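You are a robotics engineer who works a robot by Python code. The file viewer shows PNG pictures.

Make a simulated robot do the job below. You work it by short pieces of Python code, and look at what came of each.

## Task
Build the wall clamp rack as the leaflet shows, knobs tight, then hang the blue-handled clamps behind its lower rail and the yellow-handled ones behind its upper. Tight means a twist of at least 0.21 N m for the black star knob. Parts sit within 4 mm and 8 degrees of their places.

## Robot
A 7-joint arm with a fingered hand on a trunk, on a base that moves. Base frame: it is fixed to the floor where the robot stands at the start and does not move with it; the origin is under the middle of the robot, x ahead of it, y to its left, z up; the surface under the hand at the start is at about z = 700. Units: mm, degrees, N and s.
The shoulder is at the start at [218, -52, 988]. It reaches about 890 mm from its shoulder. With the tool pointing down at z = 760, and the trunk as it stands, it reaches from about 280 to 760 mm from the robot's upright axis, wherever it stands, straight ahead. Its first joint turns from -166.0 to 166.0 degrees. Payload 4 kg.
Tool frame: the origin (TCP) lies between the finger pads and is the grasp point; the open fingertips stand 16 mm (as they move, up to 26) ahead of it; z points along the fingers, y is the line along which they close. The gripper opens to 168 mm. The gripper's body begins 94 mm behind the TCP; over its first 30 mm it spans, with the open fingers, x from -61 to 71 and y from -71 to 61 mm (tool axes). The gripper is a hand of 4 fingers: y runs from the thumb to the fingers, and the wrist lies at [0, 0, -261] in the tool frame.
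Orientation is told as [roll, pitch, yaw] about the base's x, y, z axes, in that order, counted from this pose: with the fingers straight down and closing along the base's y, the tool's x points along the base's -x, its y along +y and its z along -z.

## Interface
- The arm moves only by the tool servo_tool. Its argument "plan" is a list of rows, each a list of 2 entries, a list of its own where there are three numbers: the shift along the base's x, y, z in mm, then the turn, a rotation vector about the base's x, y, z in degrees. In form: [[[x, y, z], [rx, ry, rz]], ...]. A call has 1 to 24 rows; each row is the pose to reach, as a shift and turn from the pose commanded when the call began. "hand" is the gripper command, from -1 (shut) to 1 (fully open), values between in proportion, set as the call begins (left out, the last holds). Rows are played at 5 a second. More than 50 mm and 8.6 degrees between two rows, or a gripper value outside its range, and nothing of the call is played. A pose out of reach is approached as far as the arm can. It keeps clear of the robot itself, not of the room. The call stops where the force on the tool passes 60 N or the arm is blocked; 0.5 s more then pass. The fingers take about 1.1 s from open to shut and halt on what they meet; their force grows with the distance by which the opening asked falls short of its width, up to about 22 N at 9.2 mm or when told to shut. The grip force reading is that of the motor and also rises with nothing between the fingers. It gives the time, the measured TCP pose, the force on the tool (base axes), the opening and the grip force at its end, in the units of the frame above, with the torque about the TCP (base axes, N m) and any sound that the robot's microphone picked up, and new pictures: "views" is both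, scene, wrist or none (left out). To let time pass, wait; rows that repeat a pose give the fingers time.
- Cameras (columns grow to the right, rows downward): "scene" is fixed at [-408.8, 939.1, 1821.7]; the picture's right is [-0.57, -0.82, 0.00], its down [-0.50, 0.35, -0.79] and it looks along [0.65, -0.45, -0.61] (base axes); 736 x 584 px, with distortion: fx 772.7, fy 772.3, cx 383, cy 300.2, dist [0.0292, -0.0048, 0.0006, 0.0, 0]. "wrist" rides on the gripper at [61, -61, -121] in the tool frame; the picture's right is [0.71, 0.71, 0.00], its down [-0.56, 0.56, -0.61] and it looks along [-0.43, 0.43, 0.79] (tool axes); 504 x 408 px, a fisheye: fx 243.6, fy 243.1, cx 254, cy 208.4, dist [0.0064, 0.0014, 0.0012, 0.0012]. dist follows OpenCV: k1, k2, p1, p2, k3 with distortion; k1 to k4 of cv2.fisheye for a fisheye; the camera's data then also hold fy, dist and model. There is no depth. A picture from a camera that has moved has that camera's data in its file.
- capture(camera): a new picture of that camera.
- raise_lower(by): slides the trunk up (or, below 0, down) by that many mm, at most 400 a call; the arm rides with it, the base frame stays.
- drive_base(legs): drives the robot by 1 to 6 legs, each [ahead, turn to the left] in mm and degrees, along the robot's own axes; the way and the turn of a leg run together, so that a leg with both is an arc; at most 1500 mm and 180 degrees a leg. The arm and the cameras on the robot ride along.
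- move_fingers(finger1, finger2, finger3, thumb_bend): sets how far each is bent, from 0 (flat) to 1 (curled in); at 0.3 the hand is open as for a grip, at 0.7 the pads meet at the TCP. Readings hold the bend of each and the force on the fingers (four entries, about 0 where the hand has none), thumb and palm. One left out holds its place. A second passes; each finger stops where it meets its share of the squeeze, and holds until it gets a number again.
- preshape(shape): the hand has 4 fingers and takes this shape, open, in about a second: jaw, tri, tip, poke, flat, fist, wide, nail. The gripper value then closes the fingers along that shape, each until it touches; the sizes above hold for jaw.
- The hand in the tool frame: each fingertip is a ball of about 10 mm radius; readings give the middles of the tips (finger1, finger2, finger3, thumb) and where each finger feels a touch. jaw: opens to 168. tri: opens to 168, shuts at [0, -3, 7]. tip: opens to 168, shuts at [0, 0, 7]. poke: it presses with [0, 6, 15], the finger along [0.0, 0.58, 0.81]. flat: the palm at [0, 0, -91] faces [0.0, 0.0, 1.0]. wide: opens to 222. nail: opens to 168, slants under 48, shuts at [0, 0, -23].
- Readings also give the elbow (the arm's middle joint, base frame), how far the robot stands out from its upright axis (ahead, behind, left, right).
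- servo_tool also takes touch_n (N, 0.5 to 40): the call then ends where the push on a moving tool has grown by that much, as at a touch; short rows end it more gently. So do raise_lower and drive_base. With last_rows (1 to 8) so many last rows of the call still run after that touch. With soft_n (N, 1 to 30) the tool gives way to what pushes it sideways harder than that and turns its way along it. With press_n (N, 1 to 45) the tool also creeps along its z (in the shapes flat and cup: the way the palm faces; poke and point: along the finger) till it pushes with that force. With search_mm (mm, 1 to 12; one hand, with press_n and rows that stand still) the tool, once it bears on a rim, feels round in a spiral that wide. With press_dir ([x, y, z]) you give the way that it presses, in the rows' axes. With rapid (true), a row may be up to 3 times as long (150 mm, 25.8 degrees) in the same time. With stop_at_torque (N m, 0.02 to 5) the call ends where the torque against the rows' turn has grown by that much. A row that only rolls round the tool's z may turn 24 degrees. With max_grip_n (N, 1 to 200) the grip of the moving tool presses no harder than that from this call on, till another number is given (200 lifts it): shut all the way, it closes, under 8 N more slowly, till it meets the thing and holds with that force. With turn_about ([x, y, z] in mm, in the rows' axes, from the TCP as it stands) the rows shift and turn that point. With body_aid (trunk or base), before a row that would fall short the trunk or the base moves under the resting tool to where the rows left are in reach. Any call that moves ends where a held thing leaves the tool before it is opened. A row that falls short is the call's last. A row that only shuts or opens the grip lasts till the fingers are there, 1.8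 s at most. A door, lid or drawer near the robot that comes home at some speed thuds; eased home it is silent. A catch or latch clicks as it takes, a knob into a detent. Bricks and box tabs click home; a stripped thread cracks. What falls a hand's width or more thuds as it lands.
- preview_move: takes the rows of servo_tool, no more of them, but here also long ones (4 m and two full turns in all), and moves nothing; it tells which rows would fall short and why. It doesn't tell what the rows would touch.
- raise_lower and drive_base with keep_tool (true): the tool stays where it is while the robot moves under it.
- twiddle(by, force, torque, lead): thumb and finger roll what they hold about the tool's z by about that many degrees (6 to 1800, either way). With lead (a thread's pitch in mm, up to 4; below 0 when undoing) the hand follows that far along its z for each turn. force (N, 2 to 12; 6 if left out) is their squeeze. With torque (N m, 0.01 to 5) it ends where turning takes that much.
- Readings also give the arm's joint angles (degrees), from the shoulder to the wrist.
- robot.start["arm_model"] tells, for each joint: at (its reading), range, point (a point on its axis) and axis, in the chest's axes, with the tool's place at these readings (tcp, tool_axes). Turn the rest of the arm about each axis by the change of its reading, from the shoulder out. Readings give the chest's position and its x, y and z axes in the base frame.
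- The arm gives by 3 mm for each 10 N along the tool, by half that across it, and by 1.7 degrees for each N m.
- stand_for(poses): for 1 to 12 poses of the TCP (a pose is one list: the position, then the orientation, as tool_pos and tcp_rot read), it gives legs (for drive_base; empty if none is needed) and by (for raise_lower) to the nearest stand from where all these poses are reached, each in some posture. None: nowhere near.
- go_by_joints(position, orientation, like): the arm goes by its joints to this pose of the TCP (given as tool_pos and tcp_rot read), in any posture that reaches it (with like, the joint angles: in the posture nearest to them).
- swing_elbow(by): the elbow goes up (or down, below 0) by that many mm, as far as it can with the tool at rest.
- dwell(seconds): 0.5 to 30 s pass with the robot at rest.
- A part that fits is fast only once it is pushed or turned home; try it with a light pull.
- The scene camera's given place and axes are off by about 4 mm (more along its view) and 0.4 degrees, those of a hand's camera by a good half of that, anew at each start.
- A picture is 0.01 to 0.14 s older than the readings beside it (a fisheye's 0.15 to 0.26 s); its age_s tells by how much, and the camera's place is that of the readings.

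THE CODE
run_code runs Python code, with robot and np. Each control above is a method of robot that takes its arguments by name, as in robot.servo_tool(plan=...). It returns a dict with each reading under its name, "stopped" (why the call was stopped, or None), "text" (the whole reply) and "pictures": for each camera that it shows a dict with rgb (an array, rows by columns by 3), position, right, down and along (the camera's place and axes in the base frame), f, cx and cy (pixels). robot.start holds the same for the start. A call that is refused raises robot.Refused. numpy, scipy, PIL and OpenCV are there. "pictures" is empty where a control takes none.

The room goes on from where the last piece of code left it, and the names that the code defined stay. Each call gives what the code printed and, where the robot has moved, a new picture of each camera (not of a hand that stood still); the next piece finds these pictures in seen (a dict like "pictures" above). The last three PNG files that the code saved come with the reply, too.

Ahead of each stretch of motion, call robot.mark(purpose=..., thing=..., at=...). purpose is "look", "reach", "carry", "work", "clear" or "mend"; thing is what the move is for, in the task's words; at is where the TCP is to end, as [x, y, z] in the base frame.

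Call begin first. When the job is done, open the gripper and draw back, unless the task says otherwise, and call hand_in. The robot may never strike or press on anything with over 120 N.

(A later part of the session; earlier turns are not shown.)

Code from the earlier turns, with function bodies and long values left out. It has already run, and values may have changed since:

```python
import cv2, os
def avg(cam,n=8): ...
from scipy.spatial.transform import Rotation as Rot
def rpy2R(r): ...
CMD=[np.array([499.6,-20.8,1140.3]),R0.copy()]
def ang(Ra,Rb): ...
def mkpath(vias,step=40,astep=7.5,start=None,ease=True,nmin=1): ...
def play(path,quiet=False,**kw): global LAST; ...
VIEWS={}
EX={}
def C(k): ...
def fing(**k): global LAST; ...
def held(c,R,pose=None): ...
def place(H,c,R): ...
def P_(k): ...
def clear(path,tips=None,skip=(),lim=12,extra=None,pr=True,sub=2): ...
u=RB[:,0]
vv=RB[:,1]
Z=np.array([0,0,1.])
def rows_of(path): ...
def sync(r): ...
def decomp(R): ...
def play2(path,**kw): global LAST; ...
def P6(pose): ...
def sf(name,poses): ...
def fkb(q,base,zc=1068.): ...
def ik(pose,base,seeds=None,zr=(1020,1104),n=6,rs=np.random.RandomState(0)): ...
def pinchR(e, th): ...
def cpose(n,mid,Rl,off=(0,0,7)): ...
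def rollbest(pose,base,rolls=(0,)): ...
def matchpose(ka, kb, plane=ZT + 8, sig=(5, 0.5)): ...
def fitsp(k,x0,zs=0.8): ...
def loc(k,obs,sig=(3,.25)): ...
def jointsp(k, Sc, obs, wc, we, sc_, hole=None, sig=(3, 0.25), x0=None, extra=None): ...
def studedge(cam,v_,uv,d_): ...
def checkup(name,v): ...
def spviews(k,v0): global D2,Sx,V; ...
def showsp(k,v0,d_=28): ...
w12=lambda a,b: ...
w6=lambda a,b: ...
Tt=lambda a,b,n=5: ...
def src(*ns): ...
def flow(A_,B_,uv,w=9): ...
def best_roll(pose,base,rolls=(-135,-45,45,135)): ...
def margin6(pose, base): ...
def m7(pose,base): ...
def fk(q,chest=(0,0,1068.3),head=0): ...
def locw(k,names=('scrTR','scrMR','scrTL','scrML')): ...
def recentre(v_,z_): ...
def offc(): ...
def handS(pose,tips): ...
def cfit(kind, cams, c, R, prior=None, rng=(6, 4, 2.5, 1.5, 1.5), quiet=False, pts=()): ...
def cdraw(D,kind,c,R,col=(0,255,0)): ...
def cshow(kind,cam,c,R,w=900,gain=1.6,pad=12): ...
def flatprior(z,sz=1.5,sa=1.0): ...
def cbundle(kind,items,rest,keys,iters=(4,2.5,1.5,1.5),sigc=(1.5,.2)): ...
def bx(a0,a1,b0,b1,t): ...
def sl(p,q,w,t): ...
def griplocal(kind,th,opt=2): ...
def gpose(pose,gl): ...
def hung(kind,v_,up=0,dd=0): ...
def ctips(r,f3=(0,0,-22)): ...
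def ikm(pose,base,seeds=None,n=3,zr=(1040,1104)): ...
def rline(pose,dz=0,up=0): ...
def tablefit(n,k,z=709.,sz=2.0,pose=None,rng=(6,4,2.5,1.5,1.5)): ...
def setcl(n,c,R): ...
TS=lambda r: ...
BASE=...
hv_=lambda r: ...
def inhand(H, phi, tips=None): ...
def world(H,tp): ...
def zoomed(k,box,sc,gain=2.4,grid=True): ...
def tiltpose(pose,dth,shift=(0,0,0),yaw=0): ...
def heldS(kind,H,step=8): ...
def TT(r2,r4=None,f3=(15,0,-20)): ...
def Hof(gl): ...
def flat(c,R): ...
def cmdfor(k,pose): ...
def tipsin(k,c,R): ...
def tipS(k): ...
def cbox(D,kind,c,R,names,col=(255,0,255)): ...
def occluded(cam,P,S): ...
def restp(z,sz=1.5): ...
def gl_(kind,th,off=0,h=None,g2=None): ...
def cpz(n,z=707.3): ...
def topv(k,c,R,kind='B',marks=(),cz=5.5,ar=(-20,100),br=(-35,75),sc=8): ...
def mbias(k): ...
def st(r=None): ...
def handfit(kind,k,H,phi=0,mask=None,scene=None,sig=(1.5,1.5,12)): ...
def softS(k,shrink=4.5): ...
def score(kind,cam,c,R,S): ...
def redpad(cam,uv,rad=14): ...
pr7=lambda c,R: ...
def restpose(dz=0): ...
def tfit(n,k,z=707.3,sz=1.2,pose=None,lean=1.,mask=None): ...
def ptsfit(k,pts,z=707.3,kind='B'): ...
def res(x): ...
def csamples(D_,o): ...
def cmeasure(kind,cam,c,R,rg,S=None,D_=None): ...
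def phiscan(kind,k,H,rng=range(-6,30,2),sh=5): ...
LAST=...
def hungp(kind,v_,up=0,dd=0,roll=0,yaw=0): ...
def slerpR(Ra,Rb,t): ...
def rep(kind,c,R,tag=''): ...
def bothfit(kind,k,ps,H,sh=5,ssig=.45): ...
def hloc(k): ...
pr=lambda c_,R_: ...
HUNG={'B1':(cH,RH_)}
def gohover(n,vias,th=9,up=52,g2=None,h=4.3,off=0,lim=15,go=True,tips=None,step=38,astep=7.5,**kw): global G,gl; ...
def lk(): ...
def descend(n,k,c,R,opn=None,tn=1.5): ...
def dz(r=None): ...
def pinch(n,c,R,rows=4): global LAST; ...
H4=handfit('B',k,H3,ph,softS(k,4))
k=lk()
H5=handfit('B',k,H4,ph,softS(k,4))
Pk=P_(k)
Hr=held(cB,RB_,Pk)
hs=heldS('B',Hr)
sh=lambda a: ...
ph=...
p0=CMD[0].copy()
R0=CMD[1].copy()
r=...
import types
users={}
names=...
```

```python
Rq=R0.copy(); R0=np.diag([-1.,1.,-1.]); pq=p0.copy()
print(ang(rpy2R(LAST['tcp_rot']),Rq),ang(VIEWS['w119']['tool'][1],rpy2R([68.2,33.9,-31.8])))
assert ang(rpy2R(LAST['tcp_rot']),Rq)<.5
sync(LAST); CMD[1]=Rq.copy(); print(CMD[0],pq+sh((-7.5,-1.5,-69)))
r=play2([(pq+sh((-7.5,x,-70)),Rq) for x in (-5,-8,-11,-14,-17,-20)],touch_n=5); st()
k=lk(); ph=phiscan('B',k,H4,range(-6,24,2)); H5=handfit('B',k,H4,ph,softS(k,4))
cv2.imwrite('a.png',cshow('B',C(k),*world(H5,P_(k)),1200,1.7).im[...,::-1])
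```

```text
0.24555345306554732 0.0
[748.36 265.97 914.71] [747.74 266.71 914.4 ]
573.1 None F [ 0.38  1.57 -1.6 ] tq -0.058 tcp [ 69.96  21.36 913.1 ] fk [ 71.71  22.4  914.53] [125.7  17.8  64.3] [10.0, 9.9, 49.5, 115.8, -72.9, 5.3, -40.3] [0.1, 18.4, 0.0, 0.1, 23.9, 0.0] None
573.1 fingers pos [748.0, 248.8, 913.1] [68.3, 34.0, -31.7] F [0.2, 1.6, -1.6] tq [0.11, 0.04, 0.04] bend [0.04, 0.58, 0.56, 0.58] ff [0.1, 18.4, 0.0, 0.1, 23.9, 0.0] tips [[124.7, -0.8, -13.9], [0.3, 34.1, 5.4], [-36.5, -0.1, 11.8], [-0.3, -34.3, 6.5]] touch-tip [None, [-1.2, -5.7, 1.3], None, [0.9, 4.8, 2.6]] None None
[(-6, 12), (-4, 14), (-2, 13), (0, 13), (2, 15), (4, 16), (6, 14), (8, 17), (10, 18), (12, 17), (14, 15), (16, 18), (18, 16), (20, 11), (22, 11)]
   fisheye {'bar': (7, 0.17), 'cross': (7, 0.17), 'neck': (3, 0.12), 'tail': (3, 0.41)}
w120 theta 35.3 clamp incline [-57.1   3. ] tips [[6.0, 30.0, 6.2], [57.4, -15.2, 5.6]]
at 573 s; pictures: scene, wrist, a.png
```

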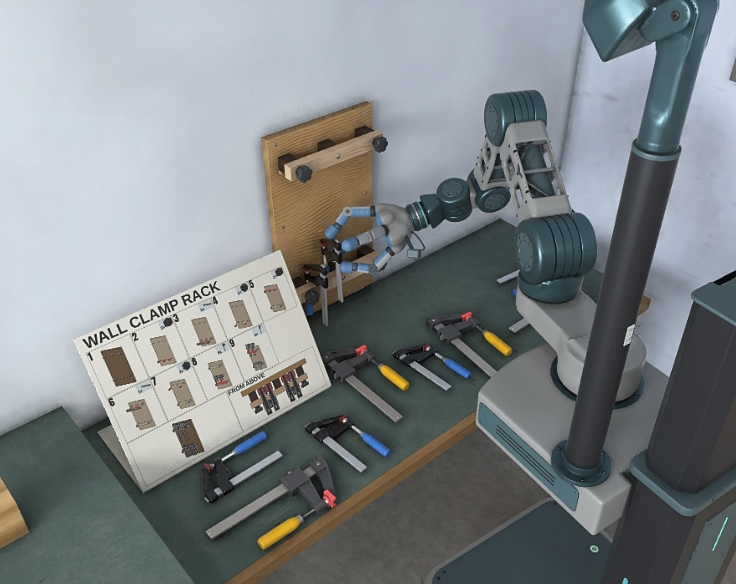

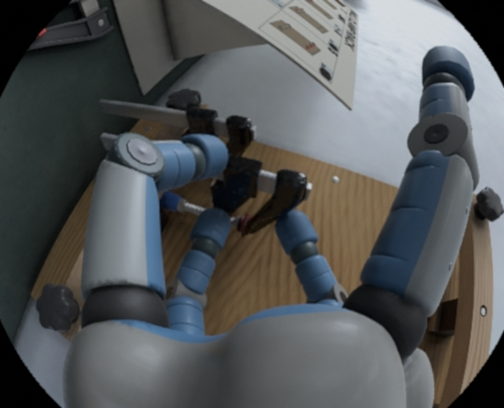

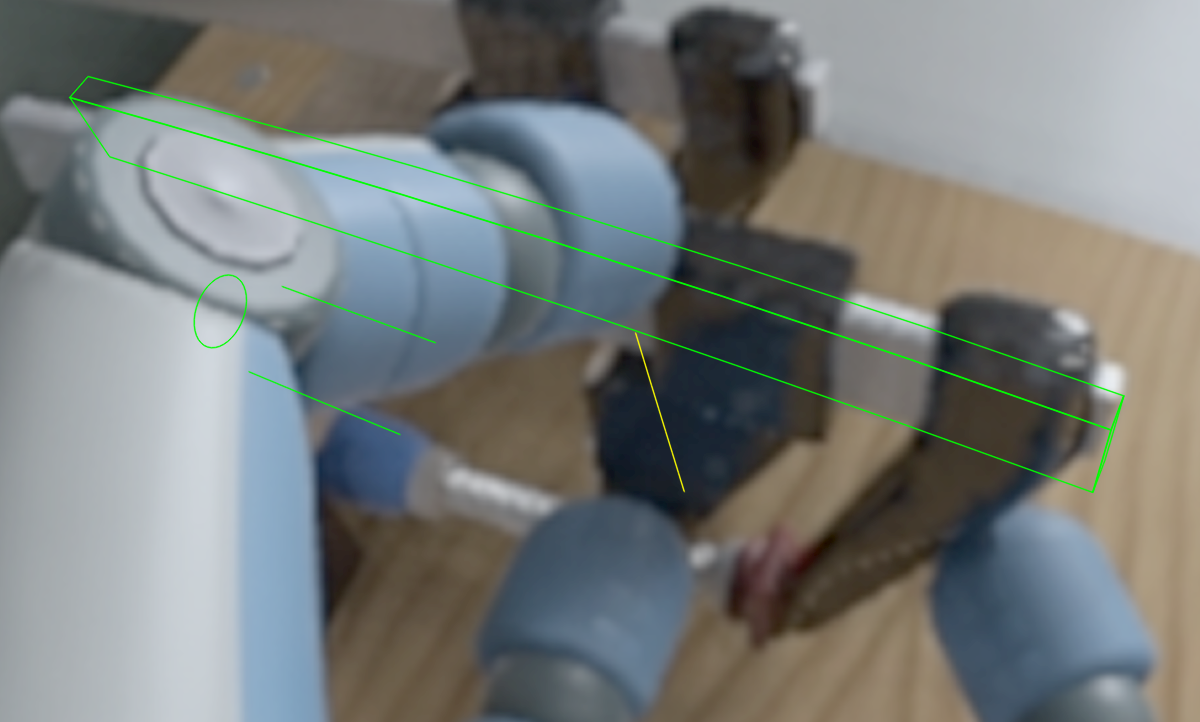

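```python
ps=avg('scene')
EX[k]=EX['w119'].copy()
for ph in (7,9,11):
    cB,RB_=bothfit('B',k,ps,inhand(Hr,ph,VIEWS[k]['tips'])); Hn=held(cB,RB_,P_(k)); print(ph,'theta',np.degrees(np.arccos(-Hn[1][2,2])).round(1),tipsin(k,cB,RB_)[1:].tolist())
cB,RB_=bothfit('B',k,ps,inhand(Hr,9,VIEWS[k]['tips']))
D=cshow('B',C(ps),cB,RB_,800,1.3,pad=30); cv2.imwrite('a.png',D.im[...,::-1])
cv2.imwrite('b.png',cshow('B',C(k),cB,RB_,1000,1.5).im[...,::-1])
```

```text
fisheye {'bar': (8, 0.13), 'cross': (9, 0.52), 'neck': (6, 0.1), 'tail': (5, 0.15)}
   radial {'bar': (32, 0.07), 'cross': (8, 0.4), 'handle': (13, 0.16), 'head': (3, 0.13), 'hend': (3, 0.46), 'neck': (7, 0.21), 'tail': (5, 0.12)}
both bar@rail [ 75.9  29.9 880.9] handle end [ 20.6  14.9 781. ] pad [ 19.8  19.3 905.4] rot about u,v,z [ -2.03   0.2  -11.65]
7 theta 20.9 [[5.4, 31.5, 1.3], [54.6, 38.8, 10.6], [59.0, -10.8, 5.3]]
   fisheye {'bar': (8, 0.18), 'cross': (9, 0.64), 'neck': (7, 0.38), 'tail': (5, 0.11)}
   radial {'bar': (31, 0.06), 'cross': (9, 0.53), 'handle': (8, 0.21), 'head': (3, 0.31), 'hend': (2, 0.04), 'neck': (7, 0.18), 'tail': (5, 0.17)}
both bar@rail [ 76.   29.9 880.9] handle end [ 19.9  18.8 780.9] pad [ 19.4  22.9 905.4] rot about u,v,z [-1.89  0.1  -7.81]
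9 theta 23.7 [[5.4, 31.6, 3.2], [54.7, 38.2, 13.1], [59.0, -11.0, 4.5]]
   fisheye {'bar': (10, 0.29), 'cross': (9, 0.59), 'neck': (6, 1.15), 'tail': (5, 0.19)}
   radial {'bar': (31, 0.15), 'cross': (9, 0.68), 'handle': (12, 0.47), 'head': (3, 0.37), 'hend': (1, 0.05), 'neck': (9, 0.26), 'tail': (5, 0.3)}
both bar@rail [ 76.5  30.  880.8] handle end [ 19.1  24.4 781.2] pad [ 19.6  28.2 905.6] rot about u,v,z [-1.74 -0.27 -2.52]
11 theta 27.9 [[5.7, 32.1, 6.0], [54.9, 37.4, 16.6], [58.8, -10.8, 3.5]]
   fisheye {'bar': (8, 0.18), 'cross': (9, 0.64), 'neck': (7, 0.38), 'tail': (5, 0.11)}
   radial {'bar': (31, 0.06), 'cross': (9, 0.53), 'handle': (8, 0.21), 'head': (3, 0.31), 'hend': (2, 0.04), 'neck': (7, 0.18), 'tail': (5, 0.17)}
both bar@rail [ 76.   29.9 880.9] handle end [ 19.9  18.8 780.9] pad [ 19.4  22.9 905.4] rot about u,v,z [-1.89  0.1  -7.81]
at 573 s; pictures: a.png, b.png
```

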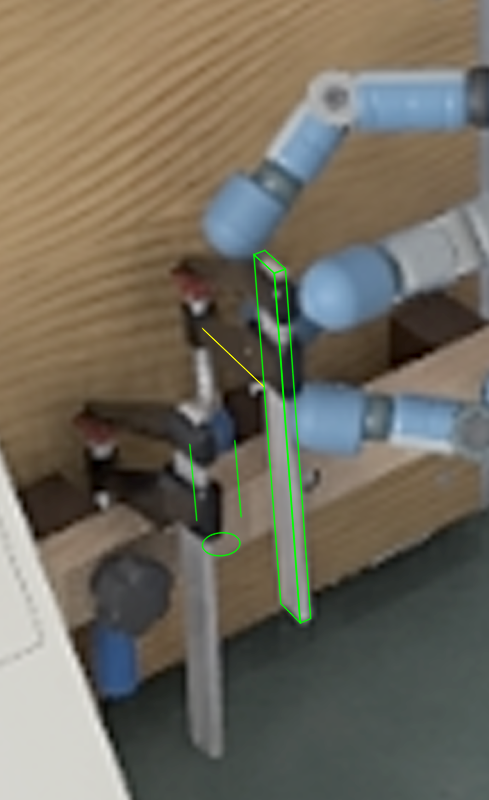

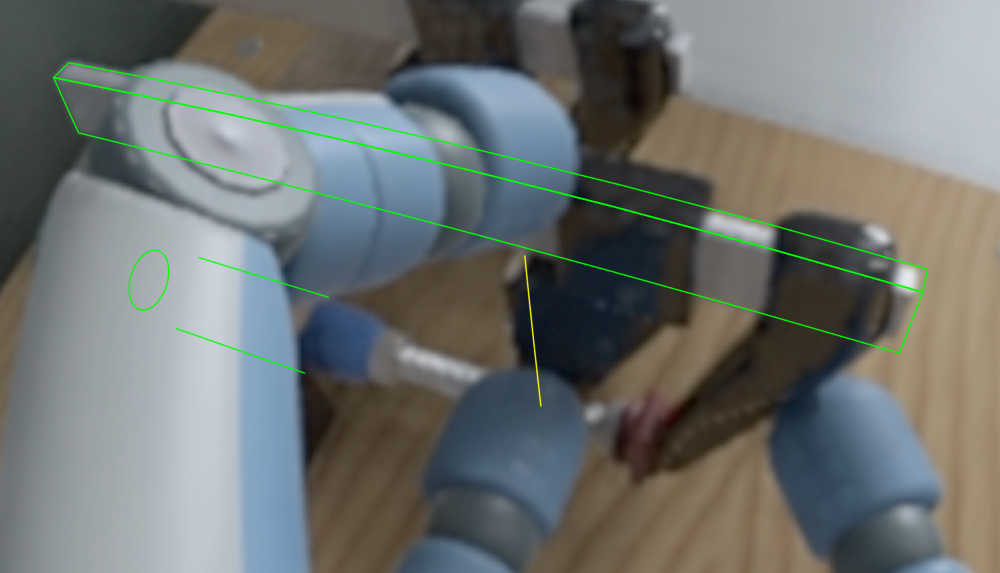

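```python
fing(finger3=0.63); st()
r=play2([(pq+sh((-8.5,x,-70)),Rq) for x in (-23,-26,-26,-20,-12,-5,-2,-2)]); st()
k=lk(); ps=avg('scene'); EX[k]=EX['w119'].copy()
for ph in (7,9,11):
    cB,RB_=bothfit('B',k,ps,inhand(Hr,ph,VIEWS[k]['tips'])); Hn=held(cB,RB_,P_(k)); print(ph,'theta',np.degrees(np.arccos(-Hn[1][2,2])).round(1),tipsin(k,cB,RB_)[1:].tolist())
cB,RB_=bothfit('B',k,ps,inhand(Hr,9,VIEWS[k]['tips']))
D=cshow('B',C(ps),cB,RB_,800,1.3,pad=30); cv2.imwrite('a.png',D.im[...,::-1])
cv2.imwrite('b.png',cshow('B',C(k),cB,RB_,1000,1.5).im[...,::-1])
```

```text
clock=574.1; stopped=None; contact_force=[0.2, 0.4, -1.8]; grip_width=116.3; bend=[0.04, 0.58, 0.62, 0.58]; finger forces=[0.0, 18.5, 0.0, 0.1, 23.8, 0.0]; fingertips=[[124.7, -0.8, -13.9], [0.3, 34.1, 5.4], [-25.5, 0.8, 7.1], [-0.3, -34.3, 6.5]]
574.1 fingers pos [747.7, 248.9, 912.3] [68.3, 34.0, -31.7] F [-0.38, 1.03, -1.75] tq [0.08, 0.0, 0.02] bend [0.04, 0.58, 0.62, 0.58] ff [0.0, 18.5, 0.0, 0.1, 23.8, 0.0] tips [[124.7, -0.8, -13.9], [0.3, 34.1, 5.4], [-25.5, 0.8, 7.1], [-0.3, -34.3, 6.5]] touch-tip [None, [-0.9, -5.7, 2.0], None, [1.5, 4.5, 2.4]] None None
576.2 None F [ 0.26 -0.33 -2.  ] tq -0.027 tcp [ 67.29  37.67 913.5 ] fk [ 67.99  39.1  914.06] [125.7  17.8  64.3] [8.2, 9.5, 49.2, 116.2, -72.2, 3.1, -39.8] [0.1, 18.3, 0.6, 0.0, 20.9, 0.0] None
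576.2 fingers pos [748.8, 265.3, 913.5] [68.1, 33.9, -32.0] F [0.3, -0.3, -2.0] tq [0.01, 0.03, 0.01] bend [0.04, 0.58, 0.64, 0.58] ff [0.1, 18.3, 0.6, 0.0, 20.9, 0.0] tips [[124.7, -0.8, -13.9], [0.3, 34.1, 5.4], [-21.7, -0.3, 5.7], [0.5, -34.9, 7.1]] touch-tip [None, [-1.1, -6.0, 1.1], [-1.4, 5.4, 10.3], [0.1, 4.4, 1.8]] None None
   fisheye {'bar': (9, 0.08), 'cross': (9, 0.41), 'neck': (7, 0.58), 'tail': (5, 0.19)}
   radial {'bar': (31, 0.1), 'cross': (9, 0.29), 'handle': (12, 0.25), 'head': (3, 0.09), 'neck': (7, 0.11), 'tail': (5, 0.31)}
both bar@rail [ 72.5  46.9 880.1] handle end [ 18.2  30.4 780. ] pad [ 15.9  38.3 904.2] rot about u,v,z [ -3.72   0.72 -10.18]
7 theta 20.9 [[4.8, 31.0, 4.3], [44.3, 25.7, 12.9], [58.8, -11.9, 4.8]]
   fisheye {'bar': (9, 0.07), 'cross': (9, 0.4), 'neck': (7, 0.67), 'tail': (5, 0.21)}
   radial {'bar': (31, 0.08), 'cross': (9, 0.31), 'handle': (12, 0.26), 'head': (3, 0.11), 'neck': (8, 0.2), 'tail': (5, 0.32)}
both bar@rail [ 72.5  46.9 880.1] handle end [ 18.2  30.4 779.9] pad [ 15.8  38.3 904.2] rot about u,v,z [ -3.73   0.76 -10.19]
9 theta 20.9 [[4.7, 30.9, 4.3], [44.3, 25.6, 12.9], [58.9, -12.0, 4.8]]
   fisheye {'bar': (10, 0.7), 'cross': (8, 0.3), 'neck': (4, 0.16), 'tail': (3, 0.36)}
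   radial {'bar': (16, 0.29), 'cross': (9, 0.46), 'handle': (11, 0.38), 'head': (3, 0.59), 'hend': (2, 0.5), 'neck': (10, 0.61), 'tail': (1, 0.16)}
both bar@rail [ 73.8  47.4 880.1] handle end [ 16.1  38.4 780.8] pad [ 17.2  43.1 905.2] rot about u,v,z [-2.13 -0.58 -5.25]
11 theta 25.7 [[5.3, 33.2, 5.7], [44.5, 26.3, 14.9], [58.4, -10.8, 4.0]]
   fisheye {'bar': (9, 0.07), 'cross': (9, 0.4), 'neck': (7, 0.67), 'tail': (5, 0.21)}
   radial {'bar': (31, 0.08), 'cross': (9, 0.31), 'handle': (12, 0.26), 'head': (3, 0.11), 'neck': (8, 0.2), 'tail': (5, 0.32)}
both bar@rail [ 72.5  46.9 880.1] handle end [ 18.2  30.4 779.9] pad [ 15.8  38.3 904.2] rot about u,v,z [ -3.73   0.76 -10.19]
at 576 s; pictures: scene, wrist, a.png, b.png
```

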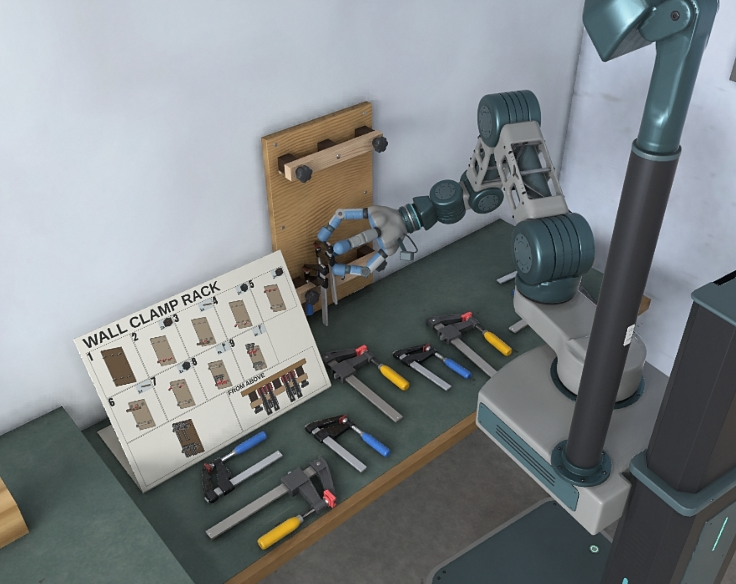

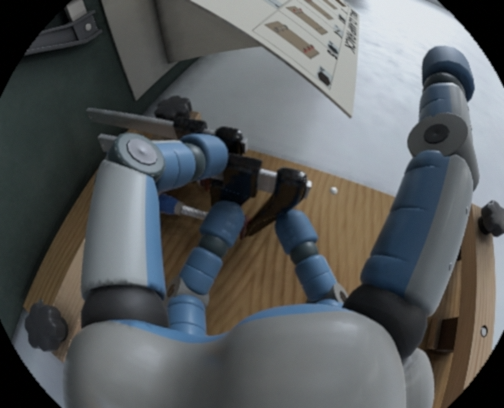

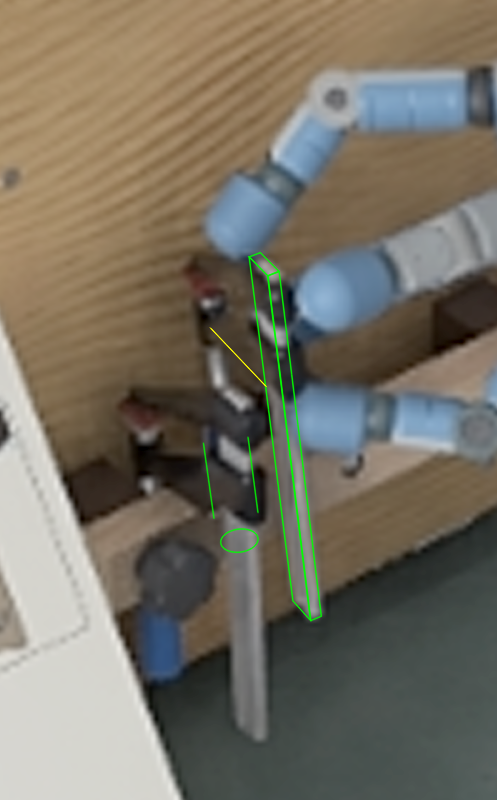

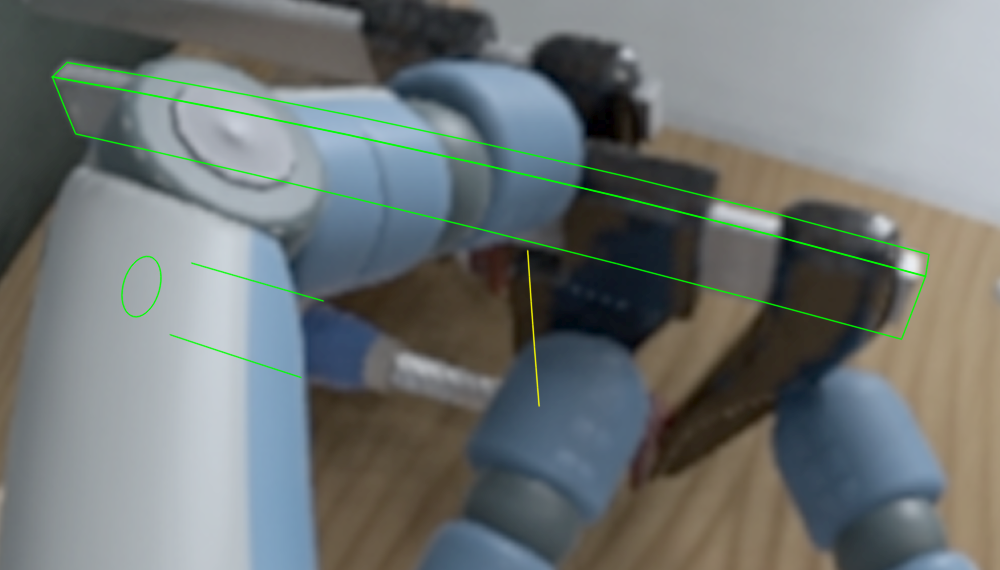

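```python
Pk=P_(k); Hr=held(cB,RB_,Pk); Hc=held(cB,RB_); hs=heldS('B',Hr)
for roll,yaw in((0,0),(-1,-3),(-2,-4),(-2,-6),(-3,-6)):
    T_=hungp('B',47,0,0,roll,yaw); A=place(Hr,*T_); Ac=place(Hc,*T_)
    A1=place(Hc,*hungp('B',47,35,0,roll,yaw))
    print(roll,yaw,{n:b[:2] for n,b in clear([A],lim=12,extra=hs,pr=False).items()},ikm(A,BASE,seeds=[LAST['joint angles']])[0],robot.preview_move(plan=rows_of([A1,Ac]))['text'].split('\n')[0][:150])
```

```text
0 0 {'board': (5.5, 'held'), 'S1': (4.5, 'f3d'), 'RL': (2.0, 'held'), 'NLR': (10.1, 'palm'), 'B1fj': (9.1, 'held'), 'B1fj2': (7.1, 'held'), 'B1pad': (4.6, 'held'), 'B1col': (9.4, 'held'), 'B1arm': (9.1, 'held'), 'B1boss': (7.8, 'held'), 'B1screw': (10.9, 'held'), 'B1handle': (4.7, 'held')} 7 every row is in reach
-1 -3 {'board': (5.3, 'held'), 'S1': (6.9, 'f3d'), 'RL': (2.0, 'held'), 'B1bar': (10.0, 'held'), 'B1fj': (6.3, 'held'), 'B1fj2': (6.9, 'held'), 'B1pad': (5.3, 'held'), 'B1col': (7.1, 'held'), 'B1arm': (8.9, 'held'), 'B1boss': (9.1, 'held'), 'B1handle': (6.8, 'held')} 13 every row is in reach
-2 -4 {'board': (5.2, 'held'), 'S1': (8.3, 'f3d'), 'RL': (2.0, 'held'), 'B1bar': (8.4, 'held'), 'B1fj': (4.7, 'held'), 'B1fj2': (5.6, 'held'), 'B1pad': (5.2, 'held'), 'B1col': (5.9, 'held'), 'B1arm': (8.1, 'held'), 'B1boss': (9.5, 'held'), 'B1handle': (7.9, 'held')} 14 every row is in reach
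-2 -6 {'board': (5.2, 'held'), 'S1': (9.5, 'f3d'), 'RL': (2.0, 'held'), 'B1bar': (7.1, 'held'), 'B1fj': (3.4, 'held'), 'B1fj2': (4.7, 'held'), 'B1pad': (6.0, 'held'), 'B1col': (4.7, 'held'), 'B1arm': (7.3, 'held'), 'B1boss': (10.4, 'held'), 'B1handle': (8.8, 'held')} 13 every row is in reach
-3 -6 {'board': (5.1, 'held'), 'S1': (10.4, 'f3d'), 'RL': (2.0, 'held'), 'B1bar': (6.2, 'held'), 'B1fj': (2.5, 'held'), 'B1fj2': (3.8, 'held'), 'B1pad': (5.5, 'held'), 'B1col': (4.2, 'held'), 'B1arm': (6.9, 'held'), 'B1boss': (10.3, 'held'), 'B1handle': (9.4, 'held')} 16 every row is in reach
at 576 s; pictures: scene, wrist
```

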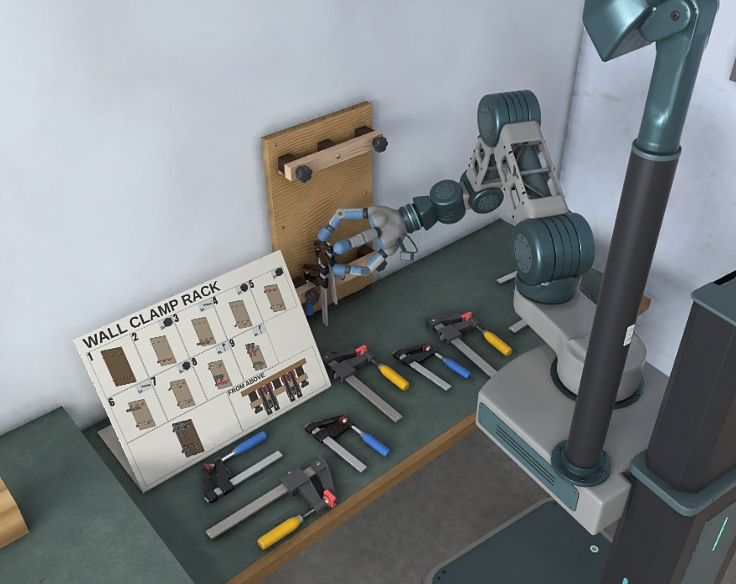

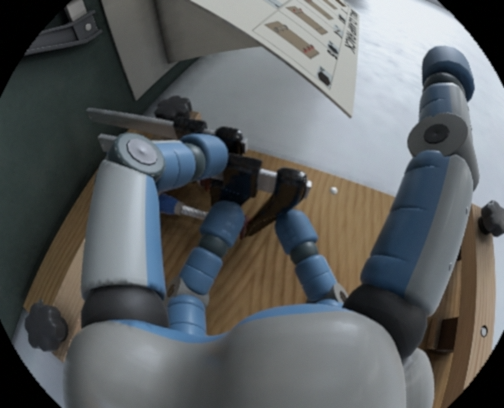

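```python
print(clear([place(Hr,*hungp('B',47.5,-3,0,-1,-3))],lim=12,pr=False))
def hp(up,t=1): 
    A=place(Hc,*hungp('B',47.5,up,-.5,-1,-3)); 
    if t>=1: return A
    c0,Ra=world(Hc,tuple(CMD)); c1,Rb=hungp('B',47.5,up,-.5,-1,-3); m=np.array([40.,10,0]); Rm=slerpR(Ra,Rb,t); m0=c0+Ra@m; m1=c1+Rb@m; mm=m0+(m1-m0)*[t,t,1]
    return place(Hc,mm-Rm@m,Rm)
path=[hp(42,.35),hp(37,.7),hp(30),hp(21),hp(12),hp(6),hp(3),hp(.5),hp(-1),hp(-2.5),hp(-4),hp(-5.5)]
real=lambda P:(P[0]+Pk[0]-CMD[0],P[1])
print(clear([real(P) for P in path[:8]],lim=8,extra=hs,pr=False))
r=play2(path,touch_n=2.6); st()
k=lk(); ps=avg('scene'); EX[k]=EX['w119'].copy()
cB,RB_=bothfit('B',k,ps,Hr); print(tipsin(k,cB,RB_)[1:].tolist())
D=cshow('B',C(ps),cB,RB_,800,1.3,pad=30); cv2.imwrite('a.png',D.im[...,::-1])
cv2.imwrite('b.png',cshow('B',C(k),cB,RB_,1000,1.5).im[...,::-1])
```

```text
{'S1': (4.3, 'f3d', 0), 'RL': (0.9, 'f3k', 0), 'B1bar': (11.8, 'f4t', 0), 'B1fj2': (10.2, 'f2t', 0), 'B1col': (10.0, 'f4t', 0)}
{'board': (4.8, 'held', 2), 'RL': (2.6, 'held', 7), 'B1fj': (6.0, 'held', 6), 'B1fj2': (6.7, 'held', 7), 'B1col': (6.7, 'held', np.float64(5.5)), 'B1handle': (6.2, 'held', 7), 'B1pad': (4.8, 'held', 6), 'S1': (6.9, 'f3d', 7)}
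579.4 stopped in row 11: the force on the tool changed by as much as was asked; the commanded pose now lies on the row's line, as far along as the tool got F [ 0.08 -0.21  2.5 ] tq -0.003 tcp [ 65.37  39.46 868.2 ] fk [ 66.31  40.6  868.52] [126.1  14.5  71.4] [9.4, 8.2, 65.5, 99.2, -77.3, 9.1, -40.2] [0.1, 17.2, 0.1, 0.0, 13.8, 0.1] None
579.4 fingers pos [750.5, 267.3, 868.2] [72.3, 34.8, -22.4] F [0.1, -0.2, 2.5] tq [0.04, 0.0, 0.02] bend [0.04, 0.63, 0.63, 0.59] ff [0.1, 17.2, 0.1, 0.0, 13.8, 0.1] tips [[124.7, -0.8, -13.9], [0.7, 27.2, 3.3], [-24.4, -0.6, 4.9], [-0.3, -28.8, 5.2]] touch-tip [None, [-5.9, 0.0, 10.7], None, [4.7, -1.0, 10.6]] stopped in row 11: the force on the tool changed by as much as was asked; the commanded pose now lies on the row's line, as far along as the tool got None
   fisheye {'bar': (15, 0.32), 'cross': (4, 0.65), 'neck': (1, 0.45), 'tail': (2, 0.8)}
   radial {'bar': (15, 0.33), 'cross': (9, 0.28), 'handle': (13, 0.14), 'head': (1, 0.73), 'hend': (3, 0.48), 'neck': (8, 0.41), 'tail': (5, 0.26)}
both bar@rail [ 71.6  50.2 834.7] handle end [ 14.1  47.9 734.9] pad [ 14.9  44.  859.4] rot about u,v,z [ 1.83 -0.31 -5.43]
[[8.6, 26.3, 3.4], [44.8, 28.2, 13.1], [53.2, -7.4, 6.9]]
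at 579 s; pictures: scene, wrist, a.png, b.png
```

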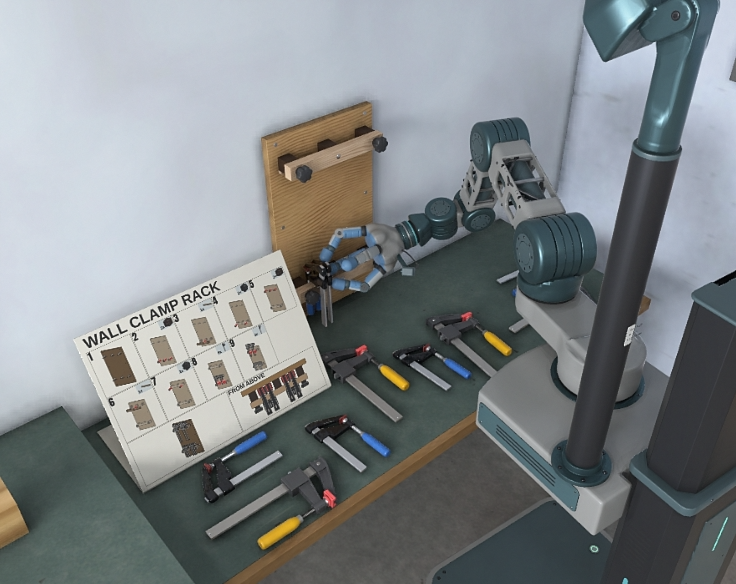

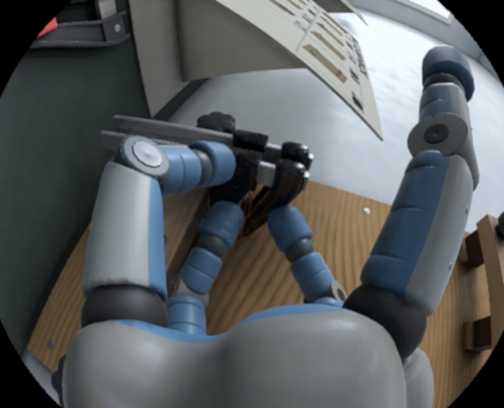

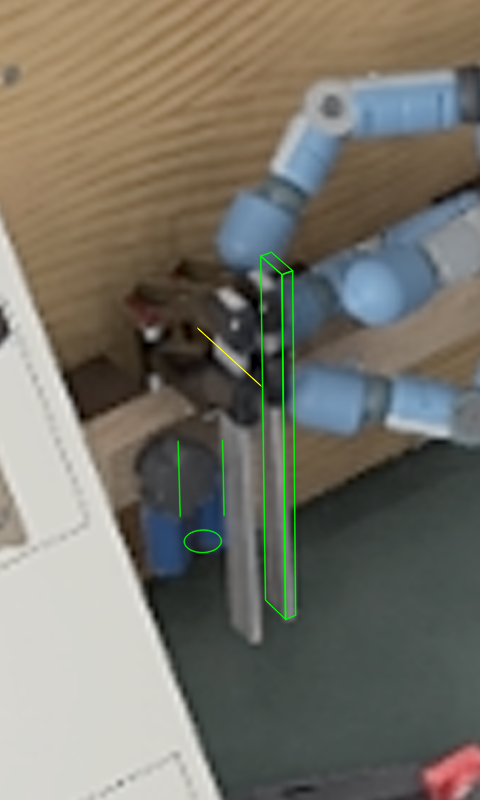

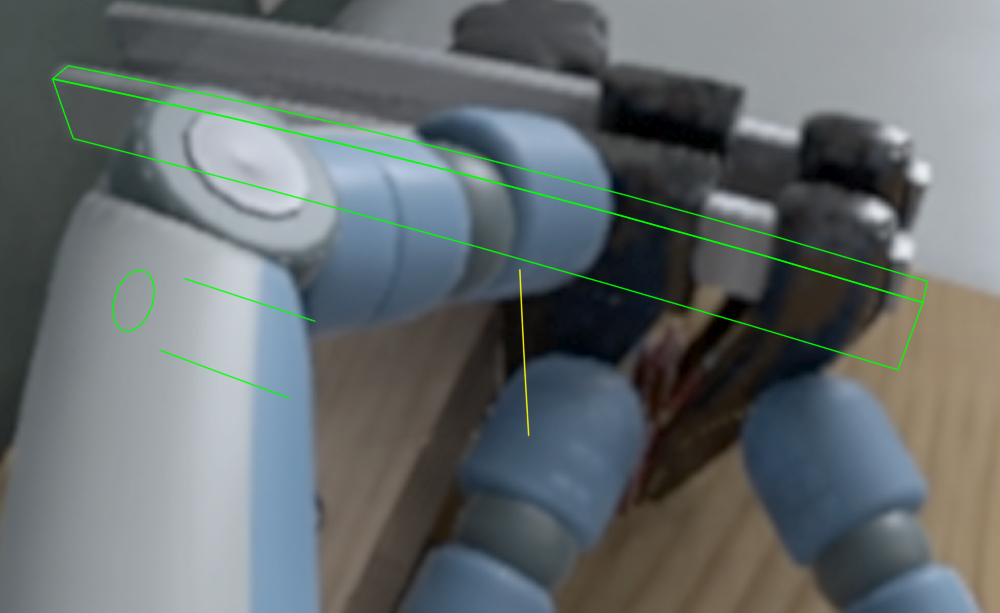

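```python
def freefit(kind,k,ps,c0,Ra,sh_=5,rng=(5,4,3,2,1.5),wrist=True):
    def pr(c,R): return np.r_[(c-c0)/6,np.degrees(Rot.from_matrix(R@Ra.T).as_rotvec())/5]
    cams=[(C(ps),None,.45,.5)]+([(C(k),softS(k,sh_),.8,1)] if wrist else [])
    c,R=cfit(kind,cams,c0,Ra,pr,rng=rng); rep(kind,c,R,'free'); return c,R
best=[]
for v_ in (48,51,54,57):
  for dd in (-1,2,5):
    for yw in (-8,-3,2):
      for rl in (-2,1,4):
        T_=hungp('B',v_,-2,dd,rl,yw); best.append((score('B',C(k),*T_,softS(k,5)),v_,dd,yw,rl))
best.sort(reverse=True); print(best[:6])
_,v_,dd,yw,rl=best[0]
cB,RB_=freefit('B',k,ps,*hungp('B',v_,-2,dd,rl,yw),rng=(3,2,1.5,1.5)); print(tipsin(k,cB,RB_)[1:].tolist())
D=cshow('B',C(ps),cB,RB_,900,1.3,pad=25); cdraw(D,'B',*HUNG['B1']); cv2.imwrite('a.png',D.im[...,::-1])
D=cshow('B',C(k),cB,RB_,1200,1.7,pad=25); cdraw(D,'B',*HUNG['B1']); cv2.imwrite('b.png',D.im[...,::-1])
```

```text
[(np.float64(27.53107360057305), 57, 5, -8, 1), (np.float64(26.9548493440709), 57, 5, -8, 4), (np.float64(26.385479874566762), 57, -1, 2, -2), (np.float64(25.59434721033555), 51, -1, -3, 1), (np.float64(25.468064273246462), 48, -1, -8, 1), (np.float64(25.32937793732821), 51, -1, -8, -2)]
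   radial {'bar': (27, 0.21), 'cross': (7, 0.4), 'handle': (13, 0.09), 'head': (3, 0.11), 'neck': (9, 0.44), 'tail': (3, 0.63)}
   fisheye {'bar': (22, 0.31), 'cross': (6, 0.24), 'neck': (3, 1.01), 'tail': (1, 1.05)}
free bar@rail [ 78.6  59.3 833. ] handle end [ 21.7  53.7 733. ] pad [ 22.4  48.8 857.4] rot about u,v,z [ 2.24 -0.11 -9.55]
[[6.5, 34.7, 8.9], [42.6, 37.4, 18.6], [51.2, 1.4, 15.1]]
at 579 s; pictures: a.png, b.png
```

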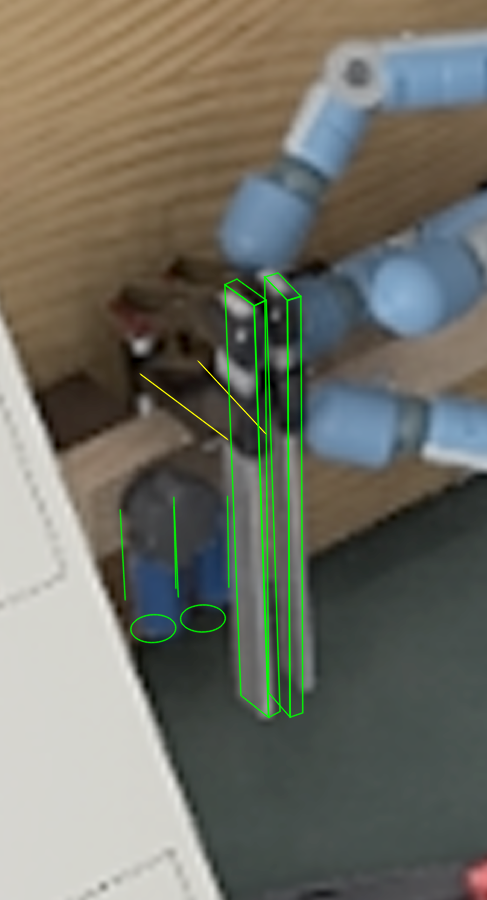

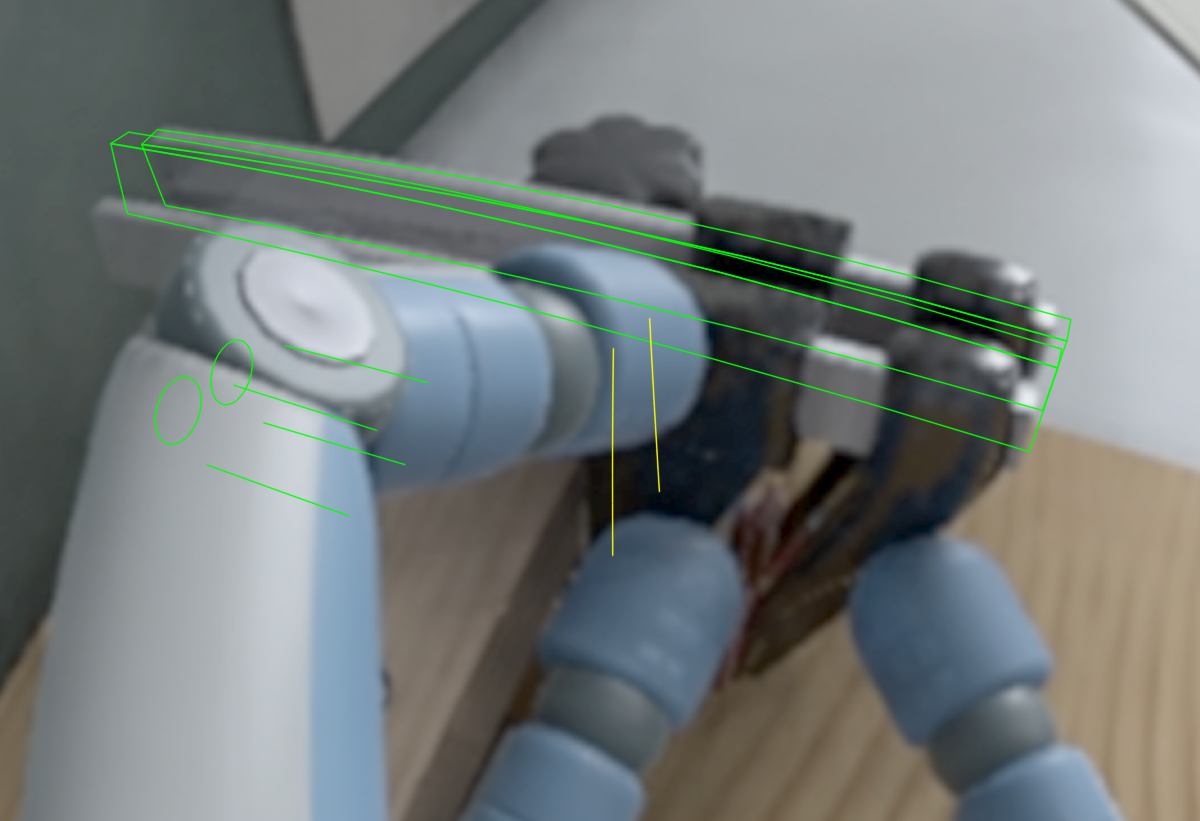

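```python
robot.mark(purpose='clear',thing='blue-handled clamp',at=rline(CMD,-62,14)[0].tolist())
fing(finger2=0.535,thumb_bend=0.525); st()
path=mkpath([rline(CMD,-22,4),rline(CMD,-62,14)],step=25); print(clear([real_ for real_ in path],lim=8,pr=False))
play(path+[path[-1]],quiet=True); st()
k=lk(); ps=avg('scene'); EX[k]=EX['w119'].copy()
T_=hungp('B',50,-2,1,0,-3)
D=cshow('B',C(ps),*T_,900,1.3,pad=25); cdraw(D,'B',*HUNG['B1']); cv2.imwrite('a.png',D.im[...,::-1])
D=cshow('B',C(k),*T_,1200,1.7,pad=25); cdraw(D,'B',*HUNG['B1']); cv2.imwrite('b.png',D.im[...,::-1])
```

```text
clock=580.6; stopped=None; contact_force=[-0.8, 0.1, -0.3]; grip_width=120.1; bend=[0.04, 0.54, 0.63, 0.52]; finger forces=[0.0, 0.1, 0.0, 0.0, 0.1, 0.0]; fingertips=[[124.7, -0.8, -13.9], [0.4, 44.3, 5.3], [-23.8, 0.1, 7.5], [0.3, -47.2, 6.2]]
580.6 fingers pos [748.0, 268.3, 866.9] [71.9, 34.9, -22.7] F [-0.13, 0.07, 0.59] tq [-0.01, 0.02, 0.02] bend [0.04, 0.54, 0.63, 0.52] ff [0.0, 0.1, 0.0, 0.0, 0.1, 0.0] tips [[124.7, -0.8, -13.9], [0.4, 44.3, 5.3], [-23.8, 0.1, 7.5], [0.3, -47.2, 6.2]] touch-tip [None, None, None, None] None None
{'RL': (6.0, 'f3k', 0)}
581.8 fingers pos [737.0, 209.4, 896.4] [71.9, 34.9, -22.8] F [-0.1, 0.8, 0.0] tq [-0.02, 0.0, 0.0] bend [0.04, 0.53, 0.63, 0.52] ff [0.0, 0.1, 0.1, 0.0, 0.0, 0.0] tips [[124.7, -0.8, -13.9], [-0.3, 44.8, 5.8], [-23.8, 0.1, 7.5], [0.3, -47.2, 6.2]] touch-tip [None, None, None, None] None None
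at 582 s; pictures: scene, wrist, a.png, b.png
```

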